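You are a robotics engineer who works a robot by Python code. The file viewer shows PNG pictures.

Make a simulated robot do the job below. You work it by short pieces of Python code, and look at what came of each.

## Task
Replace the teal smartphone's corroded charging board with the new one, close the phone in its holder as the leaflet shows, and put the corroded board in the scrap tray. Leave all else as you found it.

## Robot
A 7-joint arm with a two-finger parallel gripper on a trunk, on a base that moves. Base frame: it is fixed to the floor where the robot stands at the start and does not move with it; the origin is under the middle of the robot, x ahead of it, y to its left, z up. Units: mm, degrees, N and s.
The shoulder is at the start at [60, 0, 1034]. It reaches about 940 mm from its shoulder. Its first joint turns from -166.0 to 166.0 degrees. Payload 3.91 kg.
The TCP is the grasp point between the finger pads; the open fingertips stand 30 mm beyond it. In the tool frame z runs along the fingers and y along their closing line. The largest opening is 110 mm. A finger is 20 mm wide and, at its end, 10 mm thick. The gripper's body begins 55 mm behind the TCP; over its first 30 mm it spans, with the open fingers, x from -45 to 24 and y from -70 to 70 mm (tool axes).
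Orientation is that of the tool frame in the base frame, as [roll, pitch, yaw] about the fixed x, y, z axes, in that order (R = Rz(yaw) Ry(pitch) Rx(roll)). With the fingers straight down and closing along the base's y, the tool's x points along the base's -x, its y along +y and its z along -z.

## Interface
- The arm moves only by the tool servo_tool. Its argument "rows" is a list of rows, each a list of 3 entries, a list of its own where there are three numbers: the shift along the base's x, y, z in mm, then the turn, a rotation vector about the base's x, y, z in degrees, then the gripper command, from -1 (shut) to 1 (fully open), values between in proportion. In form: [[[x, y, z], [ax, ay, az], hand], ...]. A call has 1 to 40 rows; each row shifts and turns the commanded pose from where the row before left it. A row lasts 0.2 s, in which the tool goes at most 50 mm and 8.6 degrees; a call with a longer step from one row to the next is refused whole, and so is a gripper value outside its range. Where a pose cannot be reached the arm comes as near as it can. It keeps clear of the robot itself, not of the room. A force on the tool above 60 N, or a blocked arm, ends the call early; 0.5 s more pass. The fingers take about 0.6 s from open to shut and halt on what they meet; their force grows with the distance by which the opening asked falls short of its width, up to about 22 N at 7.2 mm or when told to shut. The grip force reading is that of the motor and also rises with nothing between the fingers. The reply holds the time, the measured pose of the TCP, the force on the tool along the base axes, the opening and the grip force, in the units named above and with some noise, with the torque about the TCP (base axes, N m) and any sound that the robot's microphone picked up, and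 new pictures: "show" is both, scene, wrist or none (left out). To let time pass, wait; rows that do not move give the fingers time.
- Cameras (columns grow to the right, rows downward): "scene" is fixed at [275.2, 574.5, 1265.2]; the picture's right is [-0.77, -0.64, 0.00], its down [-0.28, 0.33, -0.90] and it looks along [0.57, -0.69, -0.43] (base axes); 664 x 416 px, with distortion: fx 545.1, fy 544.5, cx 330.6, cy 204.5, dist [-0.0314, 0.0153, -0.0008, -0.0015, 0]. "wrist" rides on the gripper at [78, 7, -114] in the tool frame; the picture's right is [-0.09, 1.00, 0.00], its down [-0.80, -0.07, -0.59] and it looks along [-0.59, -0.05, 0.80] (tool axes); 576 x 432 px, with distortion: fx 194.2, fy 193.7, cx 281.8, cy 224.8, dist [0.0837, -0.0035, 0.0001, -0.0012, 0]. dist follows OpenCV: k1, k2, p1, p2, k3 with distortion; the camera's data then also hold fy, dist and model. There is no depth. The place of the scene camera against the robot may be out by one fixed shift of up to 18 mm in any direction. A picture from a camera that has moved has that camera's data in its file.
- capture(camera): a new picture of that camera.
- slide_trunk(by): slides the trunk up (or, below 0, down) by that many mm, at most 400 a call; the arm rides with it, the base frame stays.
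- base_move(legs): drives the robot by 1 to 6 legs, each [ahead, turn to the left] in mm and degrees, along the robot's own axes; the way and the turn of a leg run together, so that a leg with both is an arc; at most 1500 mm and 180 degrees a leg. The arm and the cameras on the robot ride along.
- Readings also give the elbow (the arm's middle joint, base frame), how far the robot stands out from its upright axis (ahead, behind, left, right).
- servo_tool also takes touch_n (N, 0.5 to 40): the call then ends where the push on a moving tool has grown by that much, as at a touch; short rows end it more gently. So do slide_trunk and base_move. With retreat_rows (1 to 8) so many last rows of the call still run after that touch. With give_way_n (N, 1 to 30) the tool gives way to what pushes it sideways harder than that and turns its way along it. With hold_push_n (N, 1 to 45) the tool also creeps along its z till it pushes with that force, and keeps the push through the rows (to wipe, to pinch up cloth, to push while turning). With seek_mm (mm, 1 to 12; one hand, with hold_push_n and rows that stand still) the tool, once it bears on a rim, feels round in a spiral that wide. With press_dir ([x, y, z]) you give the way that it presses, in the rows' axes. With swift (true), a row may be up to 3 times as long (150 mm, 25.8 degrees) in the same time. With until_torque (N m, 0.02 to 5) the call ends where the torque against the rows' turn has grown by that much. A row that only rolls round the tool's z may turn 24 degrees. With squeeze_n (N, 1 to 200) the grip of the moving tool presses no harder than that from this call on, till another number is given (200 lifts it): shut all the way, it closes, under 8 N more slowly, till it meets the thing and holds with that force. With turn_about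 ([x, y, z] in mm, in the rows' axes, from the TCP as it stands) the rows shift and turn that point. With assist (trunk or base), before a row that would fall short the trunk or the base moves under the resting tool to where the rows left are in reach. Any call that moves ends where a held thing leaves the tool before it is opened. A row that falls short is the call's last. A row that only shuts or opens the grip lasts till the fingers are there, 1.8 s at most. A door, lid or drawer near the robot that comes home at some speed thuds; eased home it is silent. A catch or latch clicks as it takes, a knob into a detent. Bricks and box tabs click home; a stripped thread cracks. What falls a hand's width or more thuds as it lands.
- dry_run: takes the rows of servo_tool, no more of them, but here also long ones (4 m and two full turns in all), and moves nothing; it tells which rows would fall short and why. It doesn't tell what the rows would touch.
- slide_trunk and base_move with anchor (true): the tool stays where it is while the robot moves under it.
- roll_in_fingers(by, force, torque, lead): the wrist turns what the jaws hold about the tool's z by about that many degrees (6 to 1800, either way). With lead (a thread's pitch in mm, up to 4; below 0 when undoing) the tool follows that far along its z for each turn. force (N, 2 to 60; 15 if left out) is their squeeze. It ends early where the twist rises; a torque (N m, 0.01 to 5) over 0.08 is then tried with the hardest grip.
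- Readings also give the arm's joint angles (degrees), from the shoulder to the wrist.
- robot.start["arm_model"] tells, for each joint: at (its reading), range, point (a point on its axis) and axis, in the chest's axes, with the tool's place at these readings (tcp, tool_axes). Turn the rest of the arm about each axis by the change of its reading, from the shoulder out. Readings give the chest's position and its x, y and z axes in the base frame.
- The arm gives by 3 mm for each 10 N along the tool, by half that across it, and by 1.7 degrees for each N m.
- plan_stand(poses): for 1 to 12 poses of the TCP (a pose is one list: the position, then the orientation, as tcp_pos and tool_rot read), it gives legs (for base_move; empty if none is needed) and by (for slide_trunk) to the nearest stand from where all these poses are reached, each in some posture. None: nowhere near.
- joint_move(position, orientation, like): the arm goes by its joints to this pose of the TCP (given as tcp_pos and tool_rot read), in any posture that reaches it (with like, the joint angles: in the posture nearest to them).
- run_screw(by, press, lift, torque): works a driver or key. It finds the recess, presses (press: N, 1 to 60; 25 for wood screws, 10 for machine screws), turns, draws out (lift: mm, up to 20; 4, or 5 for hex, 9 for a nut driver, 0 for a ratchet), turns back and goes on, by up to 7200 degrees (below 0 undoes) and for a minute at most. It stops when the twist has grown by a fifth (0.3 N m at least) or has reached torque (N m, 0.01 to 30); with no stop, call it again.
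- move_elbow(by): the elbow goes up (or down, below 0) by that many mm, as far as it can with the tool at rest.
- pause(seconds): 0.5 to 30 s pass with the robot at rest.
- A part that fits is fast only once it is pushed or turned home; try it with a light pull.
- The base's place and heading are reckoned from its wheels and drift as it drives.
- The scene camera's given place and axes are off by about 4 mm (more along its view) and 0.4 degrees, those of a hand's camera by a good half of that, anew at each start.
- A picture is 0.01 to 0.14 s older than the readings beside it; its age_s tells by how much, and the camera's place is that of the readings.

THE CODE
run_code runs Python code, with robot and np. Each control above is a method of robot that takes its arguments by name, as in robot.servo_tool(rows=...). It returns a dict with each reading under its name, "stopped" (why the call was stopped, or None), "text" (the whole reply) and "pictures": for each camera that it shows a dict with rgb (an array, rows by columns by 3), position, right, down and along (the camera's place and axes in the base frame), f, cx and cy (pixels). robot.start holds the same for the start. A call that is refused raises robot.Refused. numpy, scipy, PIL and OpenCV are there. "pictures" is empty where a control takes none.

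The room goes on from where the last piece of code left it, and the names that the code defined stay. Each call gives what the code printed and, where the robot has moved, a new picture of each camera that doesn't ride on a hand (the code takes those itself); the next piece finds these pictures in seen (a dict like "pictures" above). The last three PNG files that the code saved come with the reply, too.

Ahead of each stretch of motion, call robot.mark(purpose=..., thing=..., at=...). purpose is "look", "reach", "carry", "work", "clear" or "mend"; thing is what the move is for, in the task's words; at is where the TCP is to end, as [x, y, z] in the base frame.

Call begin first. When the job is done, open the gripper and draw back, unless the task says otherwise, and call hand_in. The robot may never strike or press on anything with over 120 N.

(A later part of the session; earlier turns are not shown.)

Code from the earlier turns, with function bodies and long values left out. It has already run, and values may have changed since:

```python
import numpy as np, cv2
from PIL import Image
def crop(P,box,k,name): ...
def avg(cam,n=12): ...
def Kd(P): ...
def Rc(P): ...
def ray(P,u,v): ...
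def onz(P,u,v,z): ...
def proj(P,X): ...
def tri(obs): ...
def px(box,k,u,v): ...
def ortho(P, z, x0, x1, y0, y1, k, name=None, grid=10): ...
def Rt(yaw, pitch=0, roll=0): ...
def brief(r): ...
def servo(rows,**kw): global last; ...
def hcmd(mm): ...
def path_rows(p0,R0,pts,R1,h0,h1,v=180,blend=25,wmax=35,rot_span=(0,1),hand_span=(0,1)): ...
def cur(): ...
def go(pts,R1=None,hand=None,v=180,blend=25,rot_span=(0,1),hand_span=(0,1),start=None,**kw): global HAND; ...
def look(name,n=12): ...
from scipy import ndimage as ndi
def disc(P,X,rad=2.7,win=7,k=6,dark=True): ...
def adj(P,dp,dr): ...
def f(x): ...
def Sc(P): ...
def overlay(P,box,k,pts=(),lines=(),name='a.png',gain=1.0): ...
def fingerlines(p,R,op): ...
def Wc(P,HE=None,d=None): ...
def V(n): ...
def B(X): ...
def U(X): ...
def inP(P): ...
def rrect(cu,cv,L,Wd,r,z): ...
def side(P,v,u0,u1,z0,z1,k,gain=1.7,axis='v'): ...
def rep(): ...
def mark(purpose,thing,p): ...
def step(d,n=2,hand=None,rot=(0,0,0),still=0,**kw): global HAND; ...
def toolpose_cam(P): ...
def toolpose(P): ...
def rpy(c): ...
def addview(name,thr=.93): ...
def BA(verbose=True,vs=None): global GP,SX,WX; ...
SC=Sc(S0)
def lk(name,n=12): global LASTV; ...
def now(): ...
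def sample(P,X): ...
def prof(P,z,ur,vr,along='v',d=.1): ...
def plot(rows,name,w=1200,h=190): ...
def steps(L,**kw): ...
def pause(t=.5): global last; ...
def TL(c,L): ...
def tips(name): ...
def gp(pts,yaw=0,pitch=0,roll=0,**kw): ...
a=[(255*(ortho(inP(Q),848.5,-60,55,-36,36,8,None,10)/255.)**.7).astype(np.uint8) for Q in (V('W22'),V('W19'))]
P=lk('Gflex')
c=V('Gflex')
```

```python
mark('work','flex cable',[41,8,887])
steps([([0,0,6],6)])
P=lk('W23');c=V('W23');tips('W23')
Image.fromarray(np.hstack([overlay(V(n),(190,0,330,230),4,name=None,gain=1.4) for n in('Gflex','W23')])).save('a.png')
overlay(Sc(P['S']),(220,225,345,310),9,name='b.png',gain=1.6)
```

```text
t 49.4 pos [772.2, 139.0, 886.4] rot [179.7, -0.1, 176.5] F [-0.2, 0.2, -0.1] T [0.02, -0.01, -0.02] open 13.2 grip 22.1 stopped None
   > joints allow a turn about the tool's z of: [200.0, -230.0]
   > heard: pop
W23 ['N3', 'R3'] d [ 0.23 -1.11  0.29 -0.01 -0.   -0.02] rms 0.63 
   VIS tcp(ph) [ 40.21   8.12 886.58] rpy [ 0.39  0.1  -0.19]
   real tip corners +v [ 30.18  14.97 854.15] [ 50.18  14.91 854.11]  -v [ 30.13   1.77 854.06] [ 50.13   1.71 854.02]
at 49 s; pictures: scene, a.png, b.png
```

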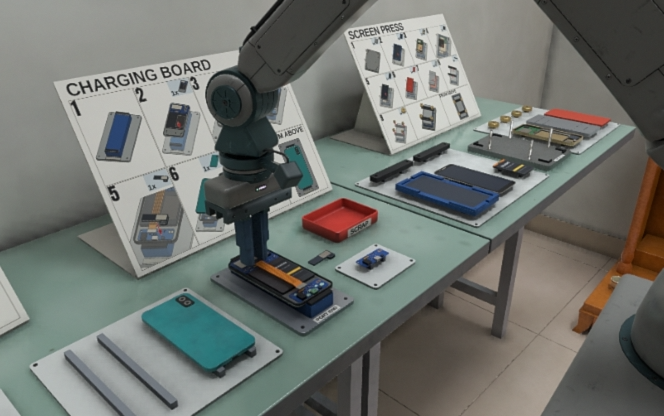

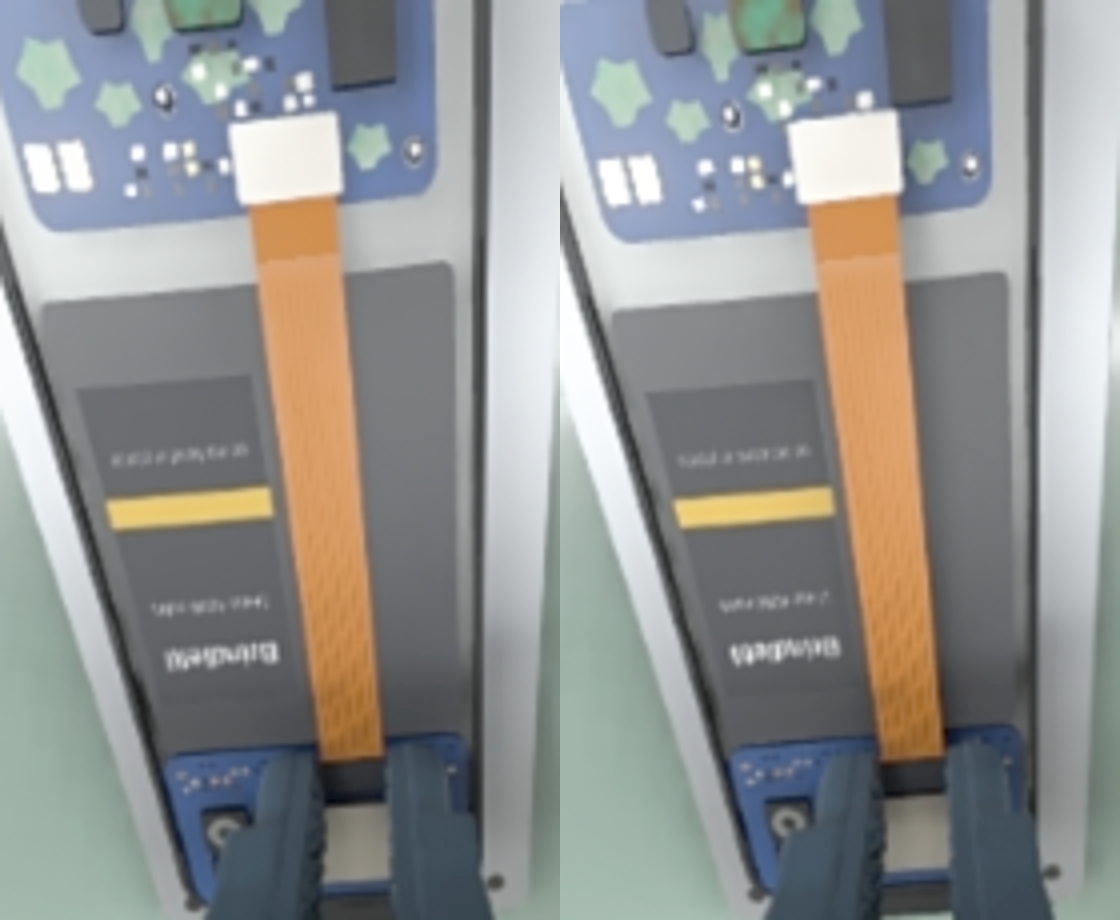

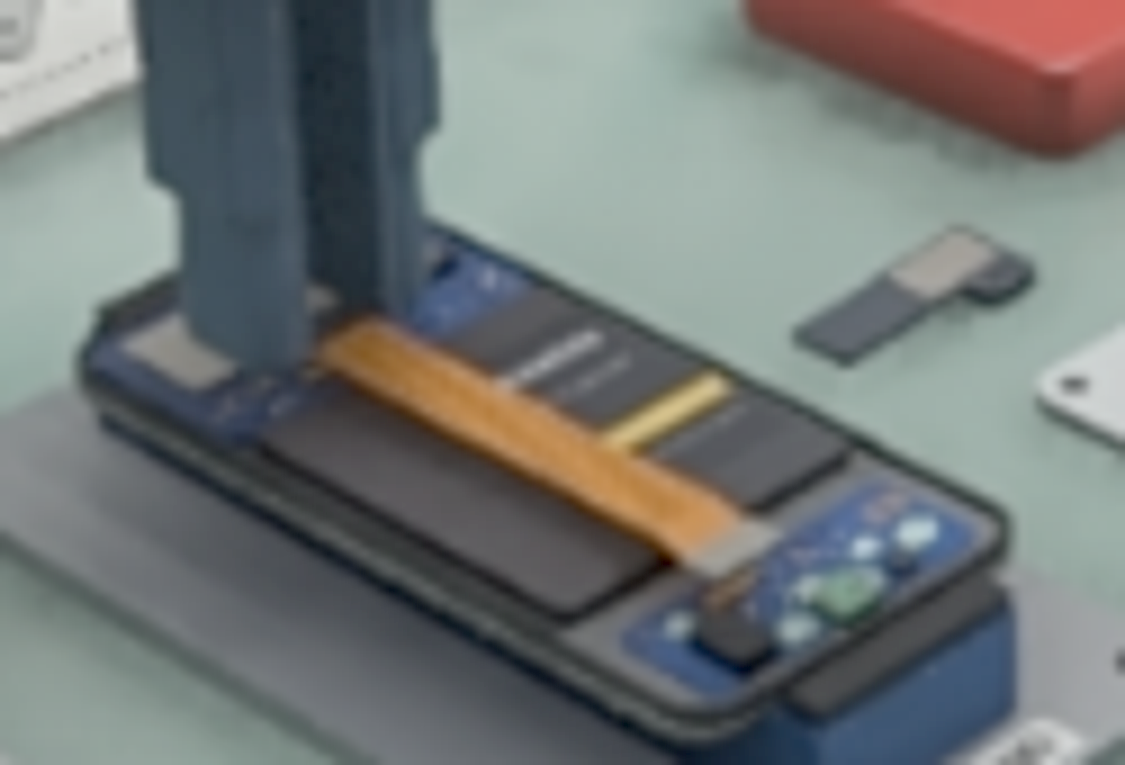

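```python
def edges(x,Y,n=4):
    g=np.abs(np.gradient(ndi.gaussian_filter1d(Y.mean(1),2)));from scipy.signal import find_peaks
    pk,_=find_peaks(g);pk=sorted(pk[np.argsort(-g[pk])[:n]]);return [round(float(x[i]),2) for i in pk]
for n,P in [('W7',V('W7')),('W3',V('W3')),('S',SC)]: print(n,edges(*prof(P,830,(-60,10),(208,232)),3))
mark('carry','flex cable',[41,221,863])
gp([[40.2,8.1,902],[41,221,902],[41,221,870]],pitch=1.3,v=130,blend=25)
P=lk('W24');c=V('W24');tips('W24')
crop(P,(0,0,576,432),2,'a.png')
overlay(Sc(P['S']),(70,300,195,416),9,name='b.png',gain=1.4)
overlay(Sc(P['S']),(220,235,345,320),9,name='c.png',gain=1.6)
```

```text
W7 [213.7, 217.6, 225.7]
W3 [209.6, 218.3, 226.4]
S [217.4, 225.5, 229.3]
t 52.6 pos [786.2, 349.9, 870.8] rot [-179.9, -1.0, 176.9] F [0.5, 0.2, -0.8] T [-0.04, -0.01, 0.01] open 13.2 grip 21.9 stopped None
   > joints allow a turn about the tool's z of: [160.0, -240.0]
W24 ['R3', 'R4', 'H3'] d [ 0.35 -0.1   0.12  0.02 -0.01 -0.03] rms 0.45 
   VIS tcp(ph) [ 41.45 221.02 870.32] rpy [-0.04  0.96  0.17]
   real tip corners +v [ 30.89 227.57 837.99] [ 50.89 227.62 837.65]  -v [ 30.93 214.37 838.  ] [ 50.93 214.42 837.66]
at 53 s; pictures: scene, a.png, b.png, c.png
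```

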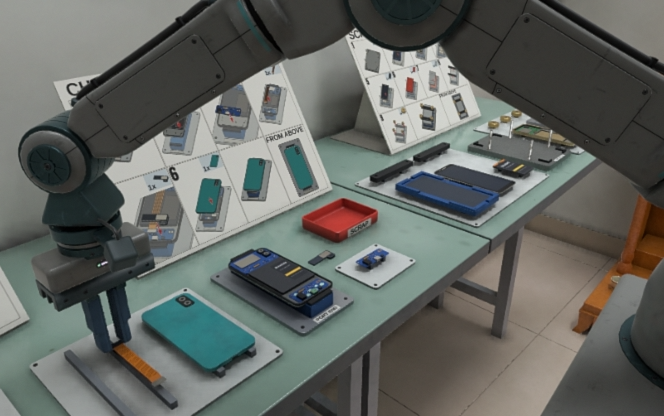

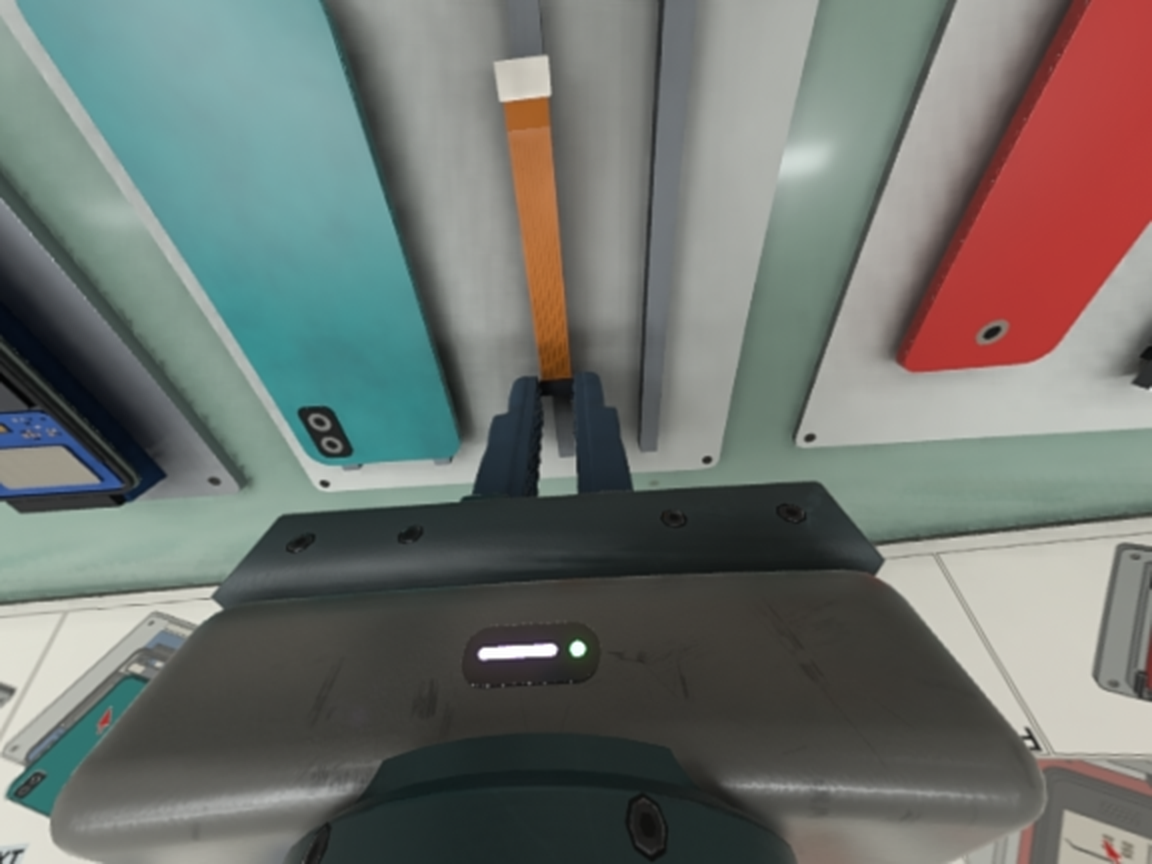

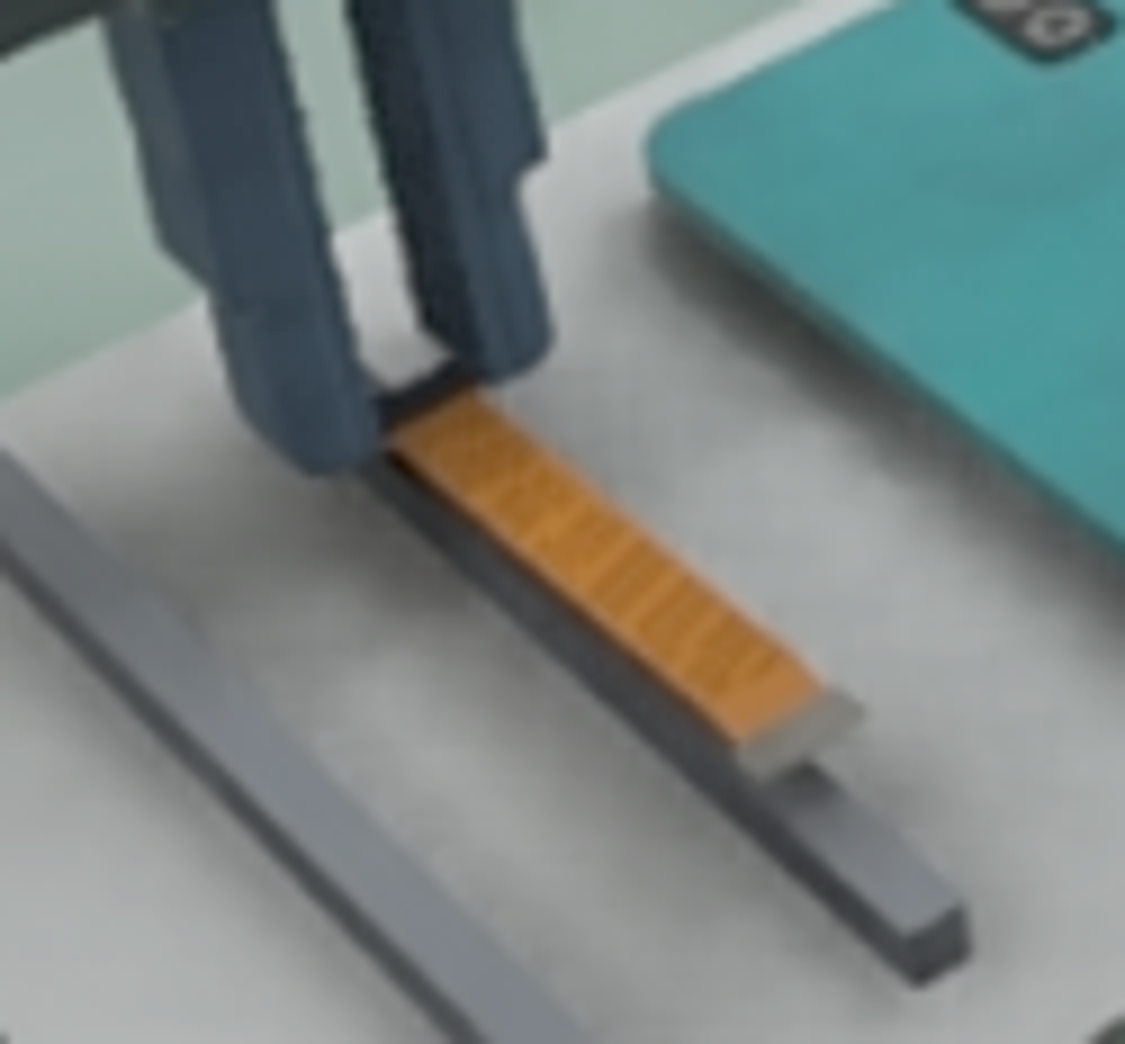

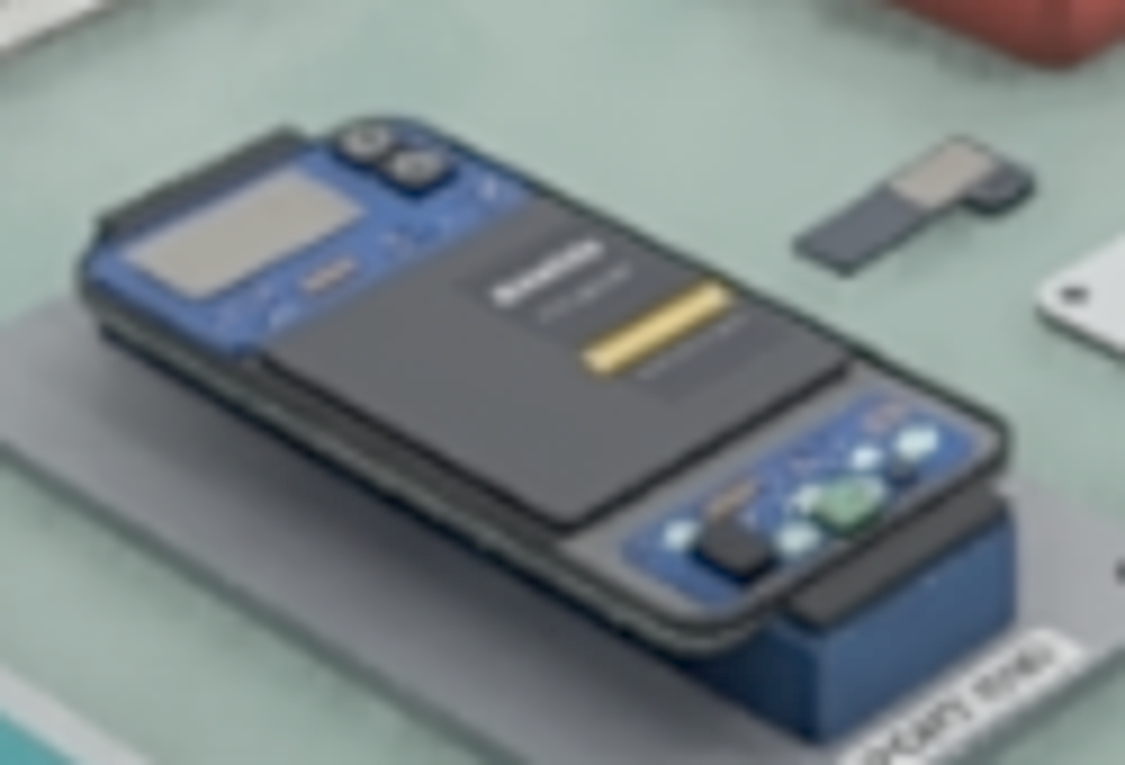

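```python
steps([([0,0.8,-5],3,(0.2,.2,-.2)),([0,0,-4.5],7)],touch_n=1.2)
P=lk('W25');c=V('W25');tips('W25')
Image.fromarray(np.hstack([overlay(V(n),(220,0,320,230),4,name=None,gain=1.4) for n in('Gflex','W24','W25')])).save('a.png')
overlay(Sc(P['S']),(85,320,185,416),10,name='b.png',gain=1.4)
```

```text
t 54.5 pos [787.6, 350.9, 864.6] rot [-179.9, -1.7, 176.9] F [-0.4, 0.1, -0.3] T [-0.01, 0.01, -0.01] open 13.2 grip 21.7 stopped stopped in row 7: the force on the tool changed by as much as was asked; the commanded pose now lies on the row's line, as far along as the tool got
   > joints allow a turn about the tool's z of: [160.0, -240.0]
   > stopped in row 7: the force on the tool changed by as much as was asked; the commanded pose now lies on the row's line, as far along as the tool got
W25 ['R3', 'R4', 'H3'] d [-0.78 -0.66 -0.56 -0.01  0.01 -0.05] rms 0.68 
   VIS tcp(ph) [ 41.9  221.25 864.17] rpy [-0.06  1.62  0.15]
   real tip corners +v [ 30.97 227.79 831.96] [ 50.96 227.84 831.39]  -v [ 31.01 214.59 831.97] [ 51.   214.64 831.41]
at 54 s; pictures: scene, a.png, b.png
```

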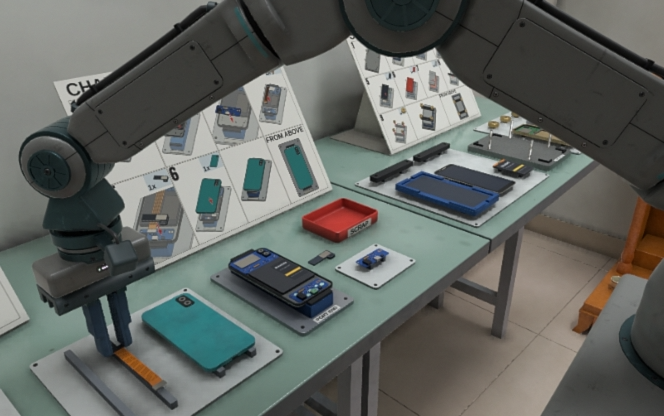

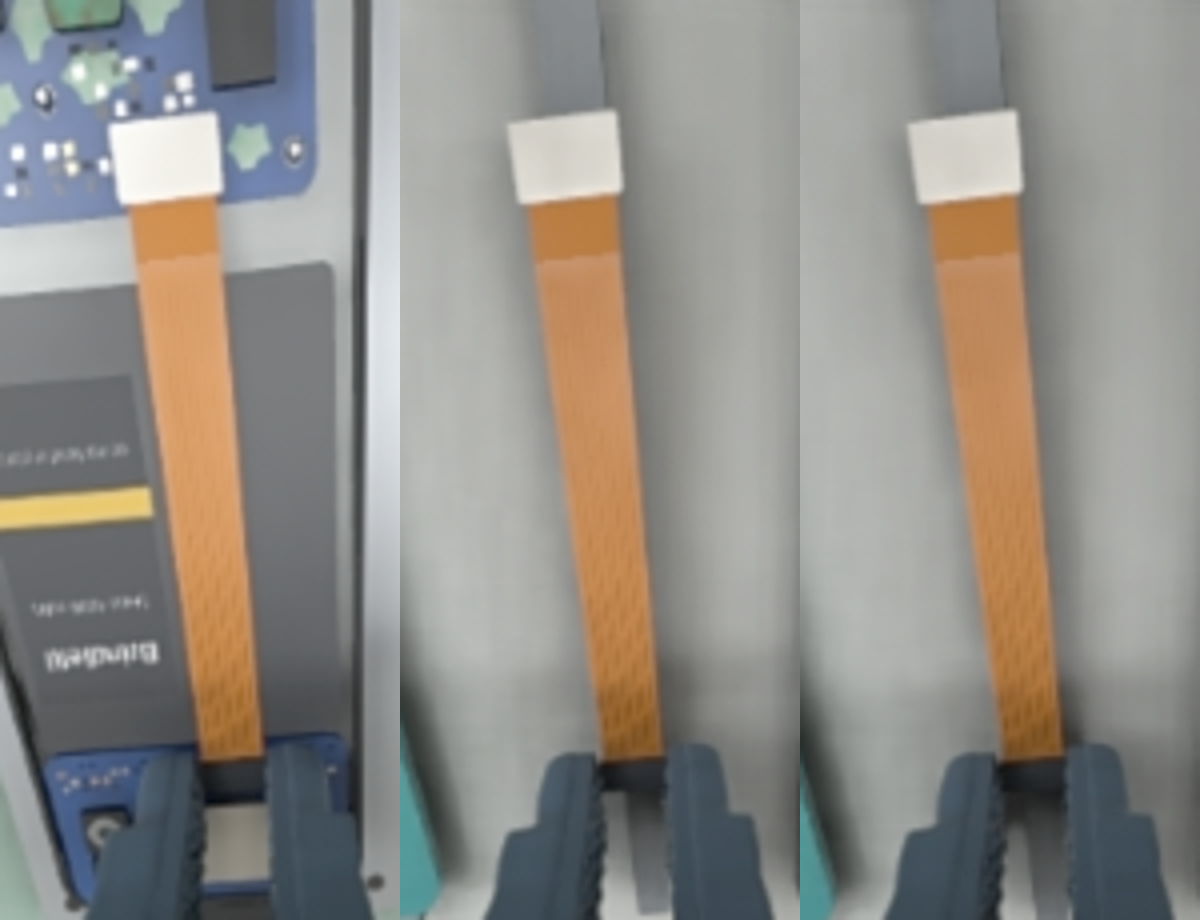

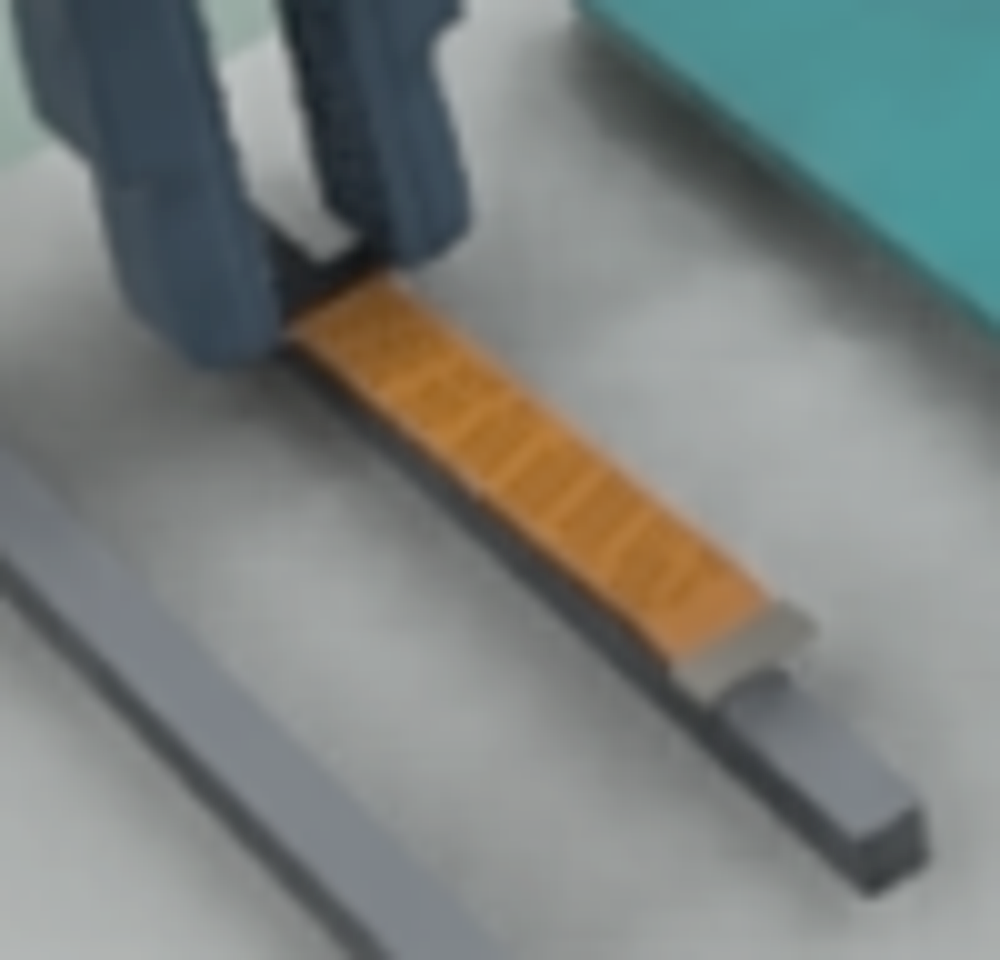

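```python
steps([([-0.4,0,0],2,(0,-.7,0))])
P=lk('W26');tips('W26')
mark('clear','flex cable',[41.5,221.3,864])
HAND=hcmd(20);steps([([0,0,0],1)])
P=lk('Pflex');c=V('Pflex');tips('Pflex')
Image.fromarray(np.hstack([overlay(V(n),(220,0,320,230),4,name=None,gain=1.4) for n in('W25','W26','Pflex')])).save('a.png')
a=[(255*(ortho(inP(Q),z,-76,-42,y-32,y+32,14,None,5)/255.)**.8).astype(np.uint8) for Q,z,y in ((V('W19'),831,-139.9),(V('W3'),831,-139.9),(V('W23'),845.7,0))];Image.fromarray(np.vstack(a)).save('b.png')
overlay(Sc(P['S']),(345,238,400,280),20,name='c.png',gain=1.6)
```

```text
t 55.0 pos [785.5, 351.1, 863.4] rot [-179.7, -1.1, 176.8] F [0.5, -1.6, 0.9] T [-0.02, 0.02, -0.05] open 13.2 grip 21.8 stopped None
   > joints allow a turn about the tool's z of: [160.0, -240.0]
W26 ['R3', 'R4', 'H3'] d [ 0.53 -0.3   0.3   0.03 -0.01 -0.08] rms 0.57 
   VIS tcp(ph) [ 41.35 221.5  864.1 ] rpy [-0.16  1.02  0.11]
   real tip corners +v [ 30.76 227.99 831.76] [ 50.76 228.03 831.41]  -v [ 30.79 214.79 831.8 ] [ 50.78 214.83 831.45]
t 55.5 pos [786.8, 350.8, 864.1] rot [-179.8, -1.1, 176.9] F [-0.1, -0.2, 1.2] T [0.02, 0.01, 0.01] open 20.3 grip 0.1 stopped None
   > mean force: [-0.01, -0.29, 0.02]
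   > joints allow a turn about the tool's z of: [160.0, -240.0]
Pflex ['R3', 'R4', 'H3'] d [ 0.49 -0.38 -0.18  0.02 -0.01 -0.04] rms 0.4 
   VIS tcp(ph) [ 42.91 221.47 864.14] rpy [-0.12  1.05  0.15]
   real tip corners +v [ 32.29 231.52 831.8 ] [ 52.29 231.57 831.44]  -v [ 32.35 211.22 831.85] [ 52.35 211.27 831.48]
at 56 s; pictures: scene, a.png, b.png, c.png
```

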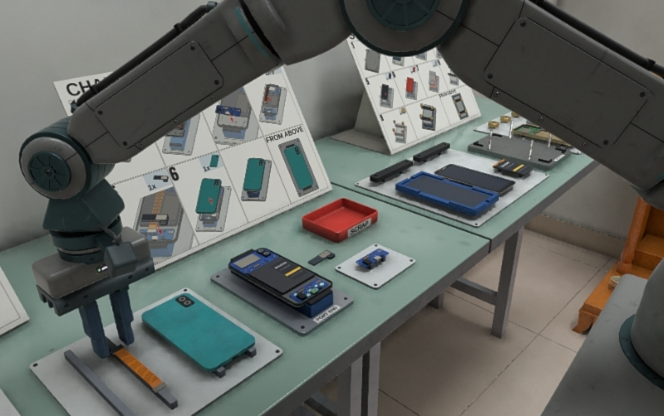

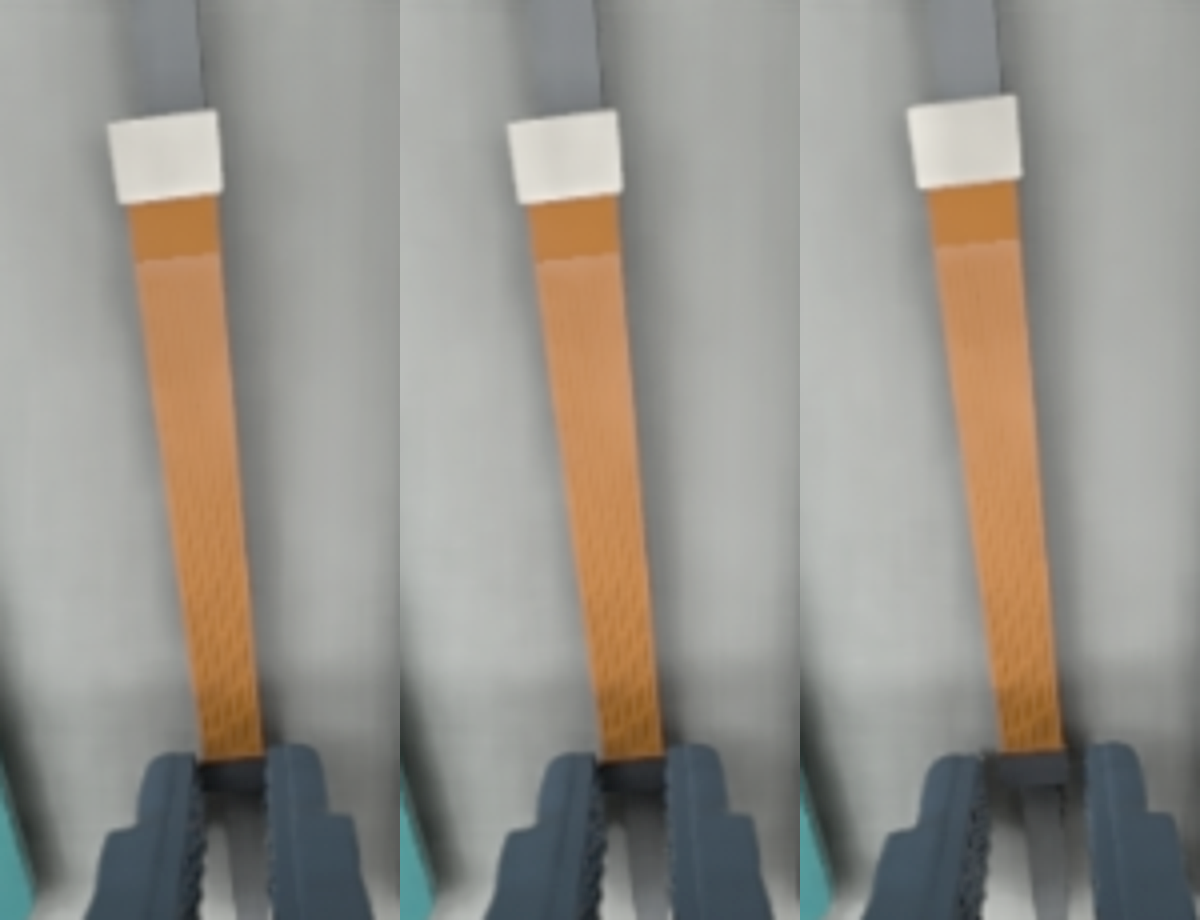

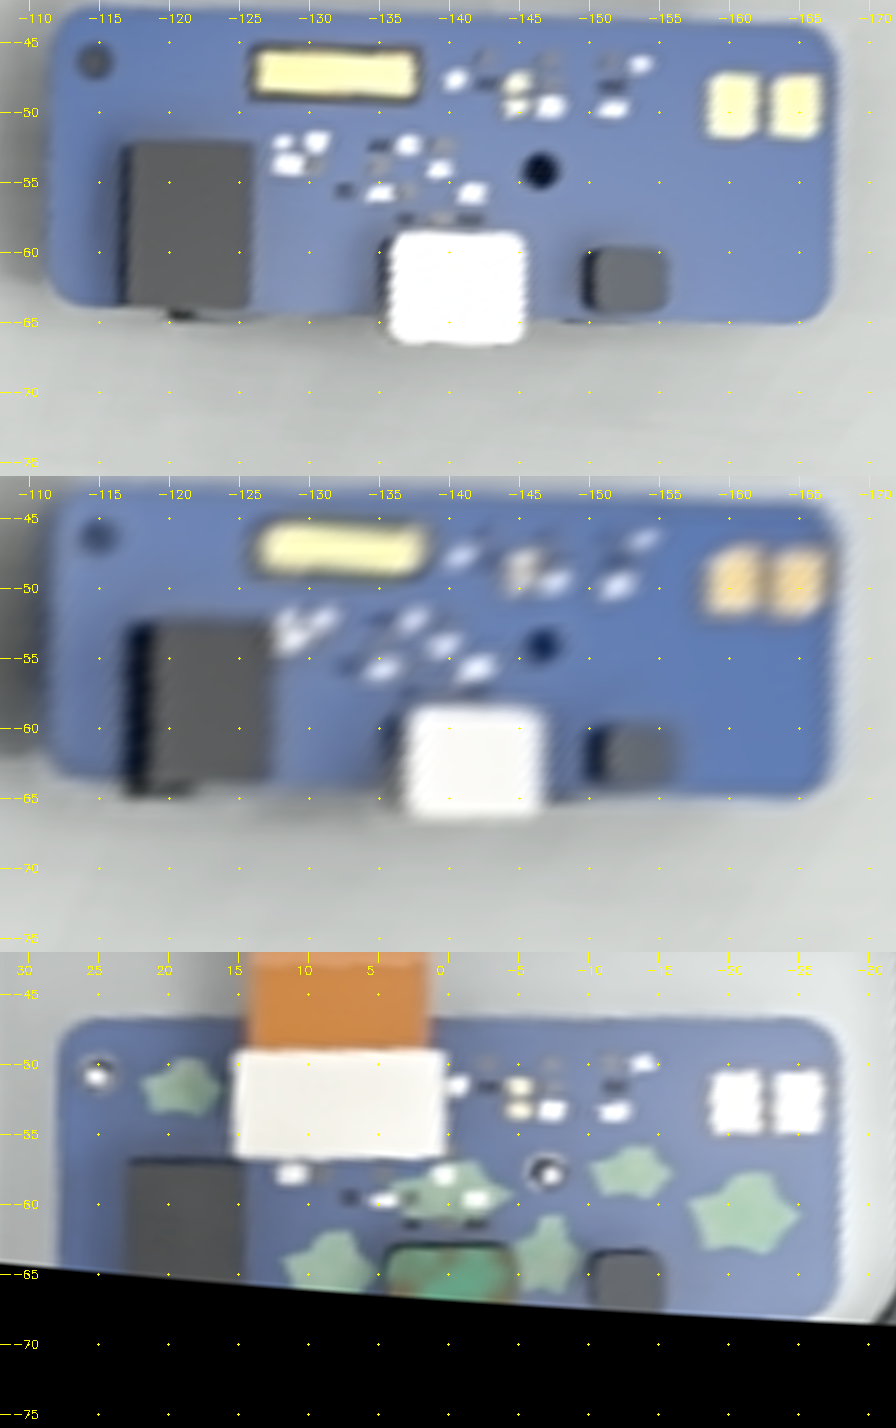

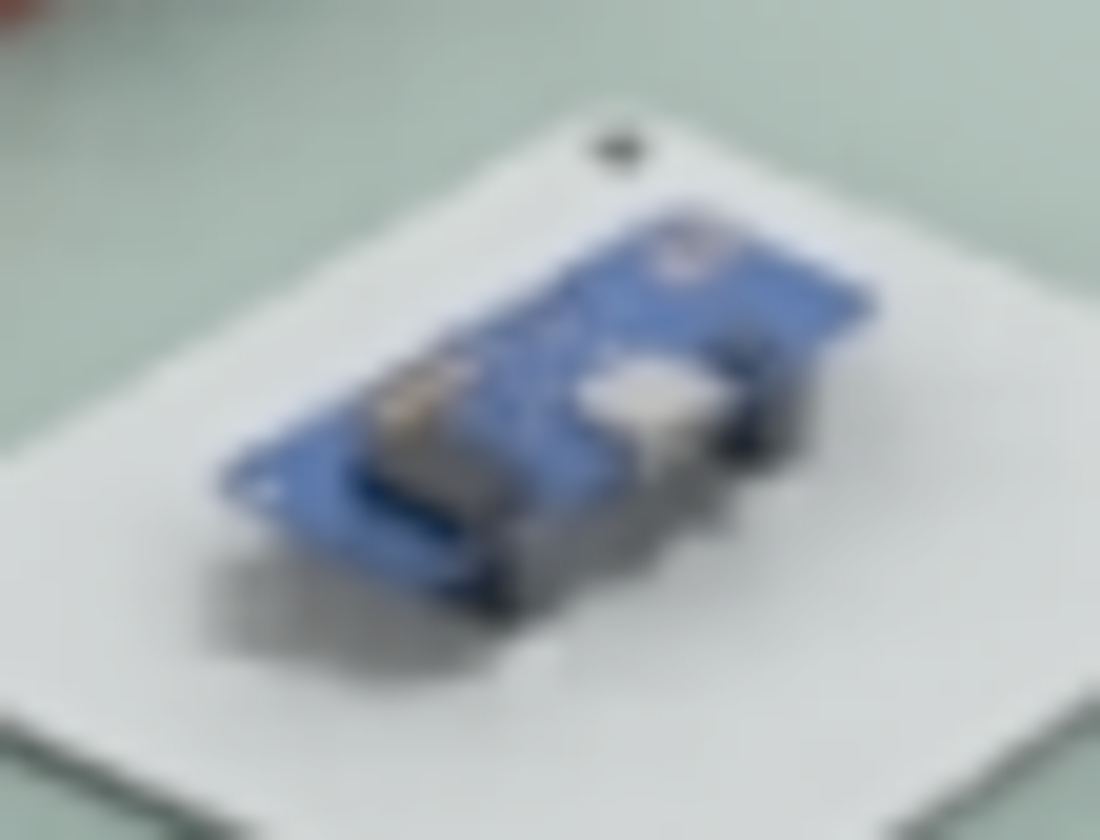

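```python
plot([(n+' +v rim',prof(V(n),846,(-60,-44),(24,42))) for n in('W10','W7','W23')]+[(n+' -v rim',prof(V(n),846,(-60,-44),(-42,-24))) for n in('W19','W23')]+[(n+' end rim',prof(V(n),846,(-84,-64),(7,13),'u')) for n in('W10','W7')],'a.png',h=160)
plot([(n+' new',prof(V(n),831,(-63,-60.5),(-160,-112))) for n in('W19','W3','W2','W9','W1')]+[(n+' old',prof(V(n),848,(-67,-64.5),(-20,28))) for n in('W10',)],'b.png',h=160)
for n in('W19','W3','W2','W9','W1','W10','W23'):print(n,U(V(n)['position']))
```

```text
W19 [-68.46 -90.35 957.63]
W3 [ -74.42    5.11 1036.77]
W2 [-123.51 -116.83 1080.  ]
W9 [-131.54    0.6  1005.86]
W1 [-193.48 -369.02 1120.51]
W10 [-139.86   -1.01  987.43]
W23 [ -37.01   17.05 1000.15]
at 56 s; pictures: a.png, b.png
```

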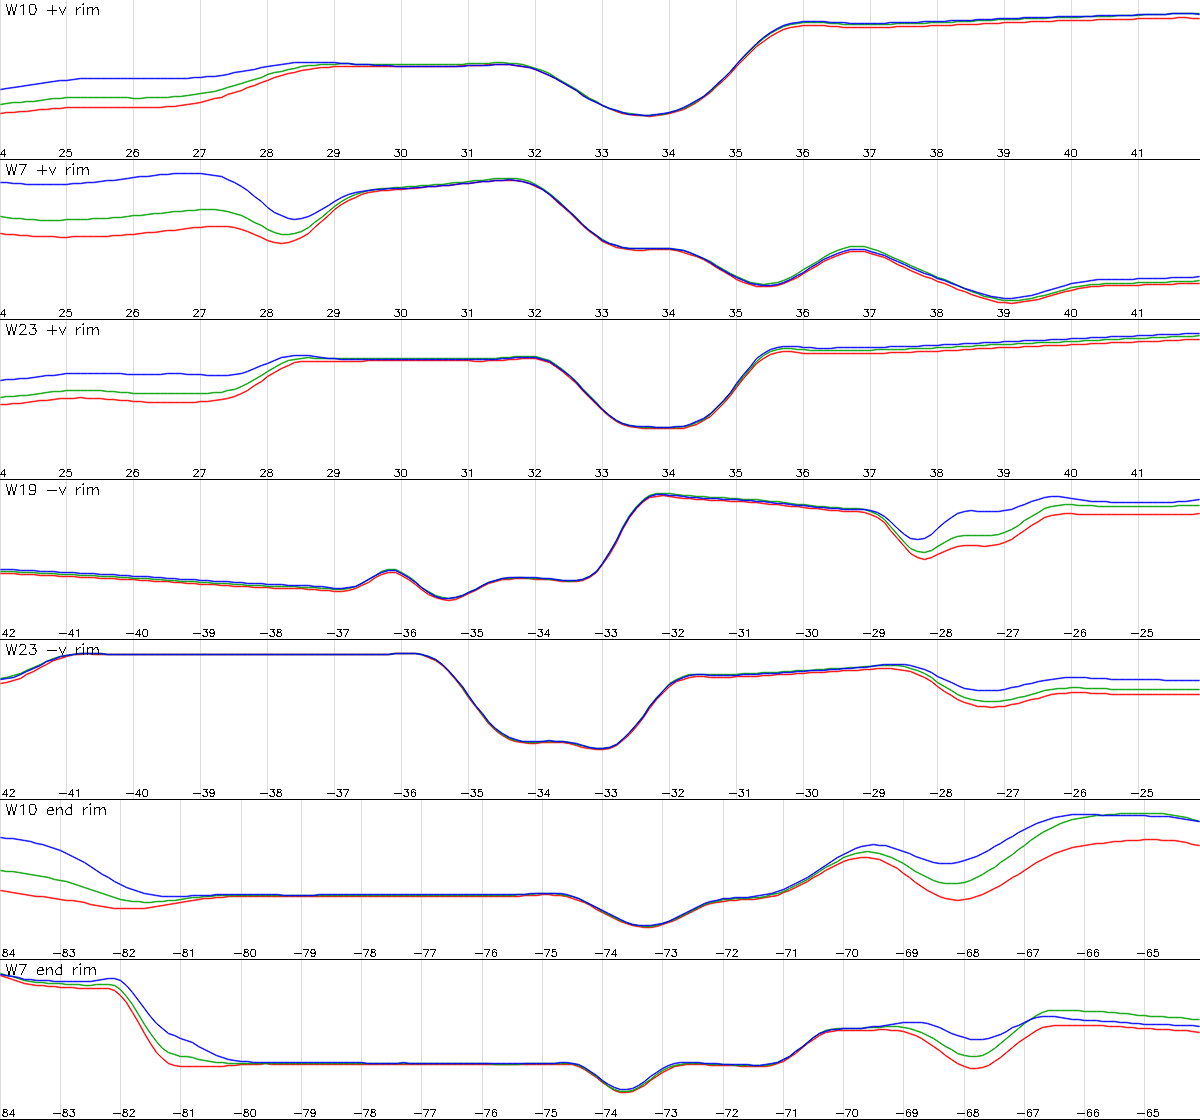

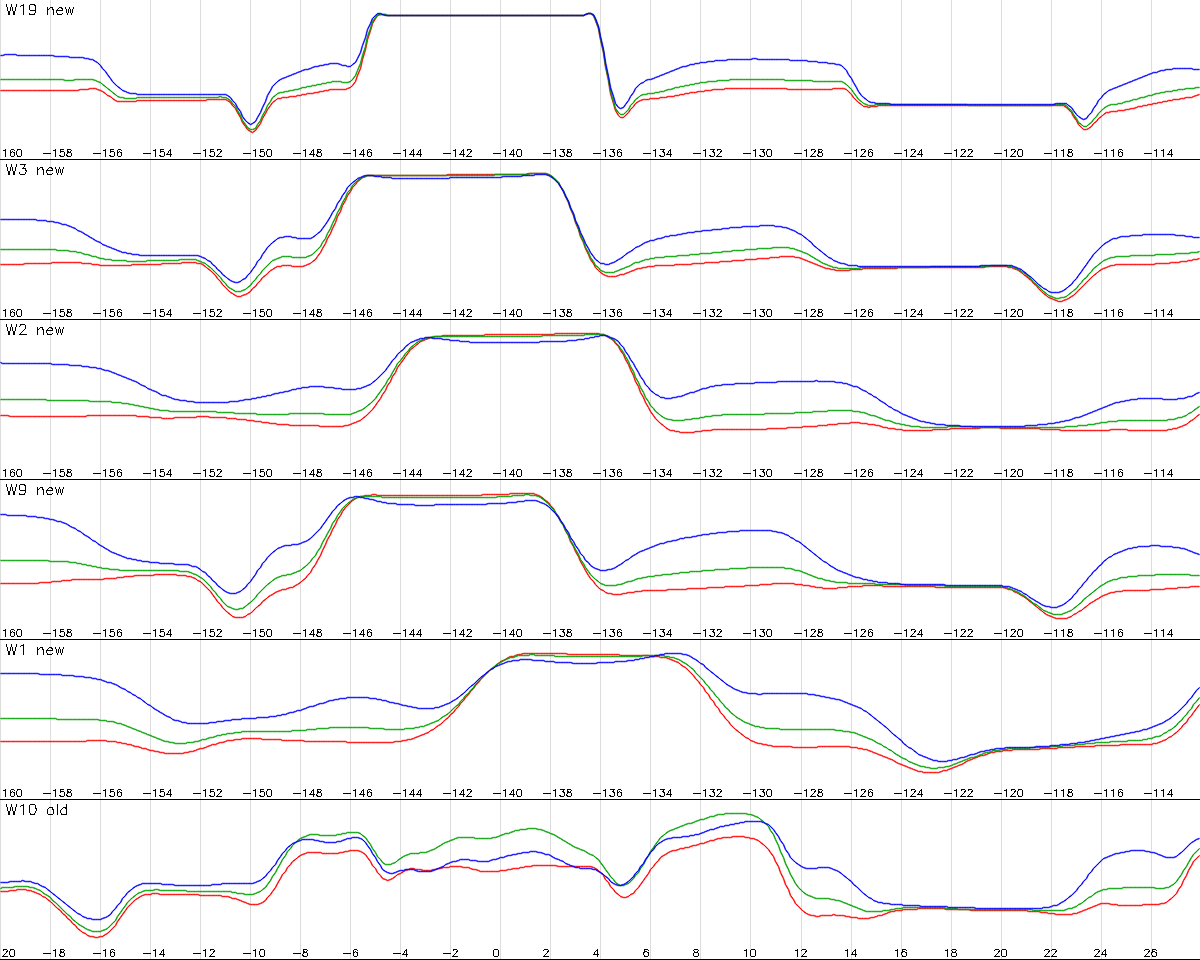

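```python
mark('reach','corroded charging board',[-63.5,3.75,879])
gp([[42.9,221.5,905],[-63.5,3.75,905],[-63.5,3.75,885]],v=150,blend=25,hand=hcmd(44),hand_span=(.2,1),rot_span=(.15,.9))
P=lk('W27');c=V('W27');tips('W27')
overlay(c,(220,160,345,250),10,name='a.png',gain=1.7)
Image.fromarray((255*(ortho(inP(c),848.4,-80,-38,-40,40,14,None,5)/255.)**.6).astype(np.uint8)).save('c.png')
```

```text
t 58.8 pos [666.8, 142.2, 885.3] rot [179.8, 0.1, 176.5] F [-1.3, 0.6, 0.1] T [0.0, -0.03, 0.02] open 44.1 grip 0.1 stopped None
   > joints allow a turn about the tool's z of: [210.0, -250.0]
W27 ['N1', 'N2', 'N3', 'N4', 'H1', 'H2', 'R1', 'R4'] d [ 0.55 -1.06  0.05  0.03 -0.04  0.01] rms 0.66 
   VIS tcp(ph) [-64.35   5.   885.67] rpy [ 0.23 -0.16 -0.19]
   real tip corners +v [-74.18  27.21 853.23] [-54.18  27.15 853.29]  -v [-74.33 -16.89 853.06] [-54.33 -16.95 853.12]
at 59 s; pictures: scene, a.png, c.png
```

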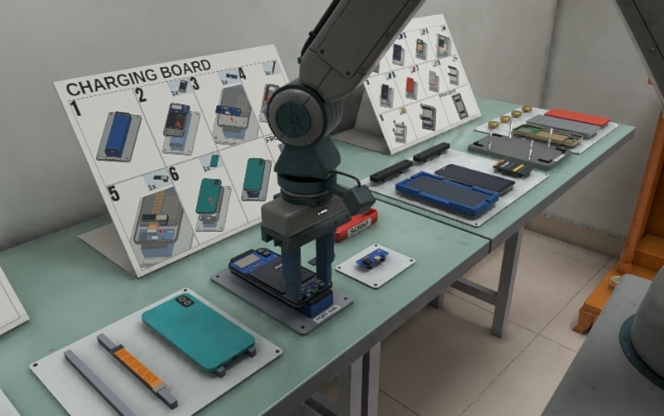

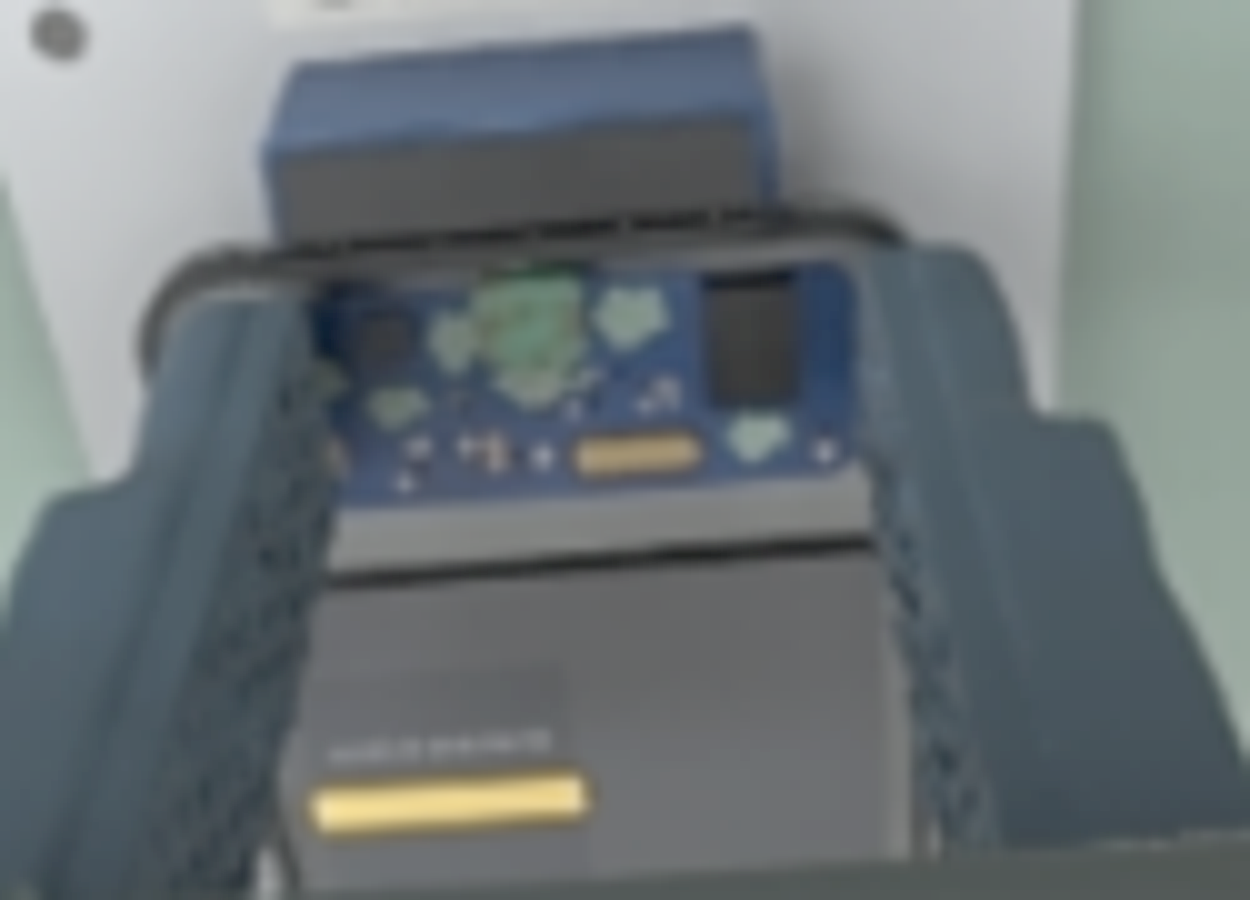

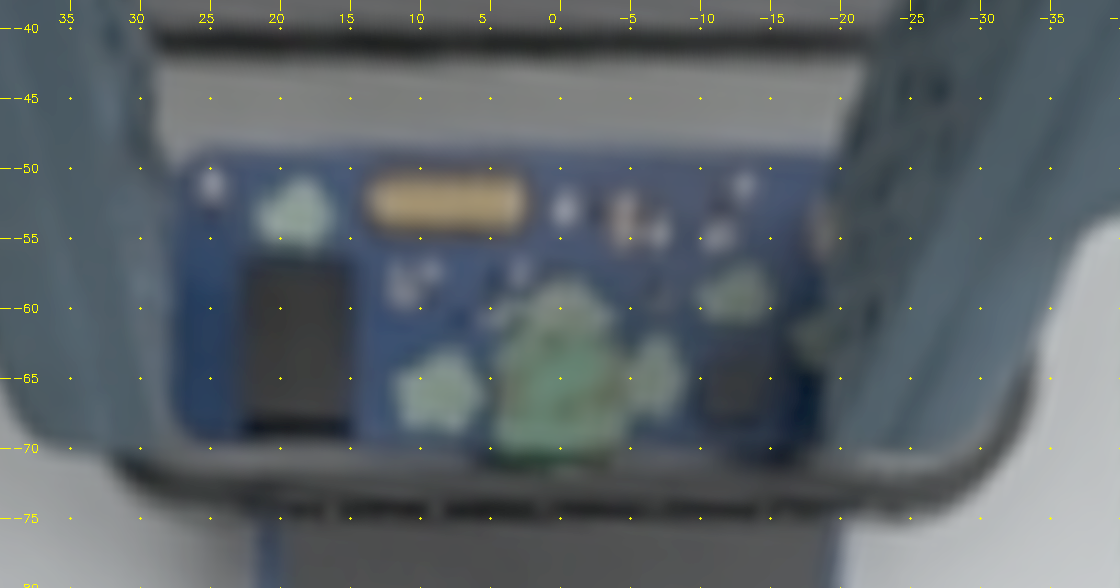

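```python
steps([([0.2,-1.2,-4.2],3,(0,0,.15)),([0,0,-4.5],7)],touch_n=1.5)
P=lk('W28');c=V('W28');tips('W28')
overlay(c,(220,160,345,250),10,name='a.png',gain=1.7)
```

```text
t 61.3 pos [668.0, 138.2, 878.4] rot [179.9, 0.0, 176.5] F [0.2, -0.5, 0.9] T [-0.04, -0.02, 0.0] open 44.4 grip 0.2 stopped stopped in row 10: the force on the tool changed by as much as was asked; the commanded pose now lies on the row's line, as far along as the tool got
   > joints allow a turn about the tool's z of: [210.0, -250.0]
   > stopped in row 10: the force on the tool changed by as much as was asked; the commanded pose now lies on the row's line, as far along as the tool got
W28 ['N1', 'N2', 'N3', 'N4', 'H1', 'H2', 'R1', 'R4'] d [-0.59  0.14  0.04  0.05 -0.1  -0.02] rms 0.67 
   VIS tcp(ph) [-64.73   2.98 878.89] rpy [ 0.15 -0.14 -0.19]
   real tip corners +v [-74.58  25.3  846.43] [-54.58  25.24 846.47]  -v [-74.72 -19.1  846.31] [-54.72 -19.16 846.35]
at 61 s; pictures: scene, a.png
```

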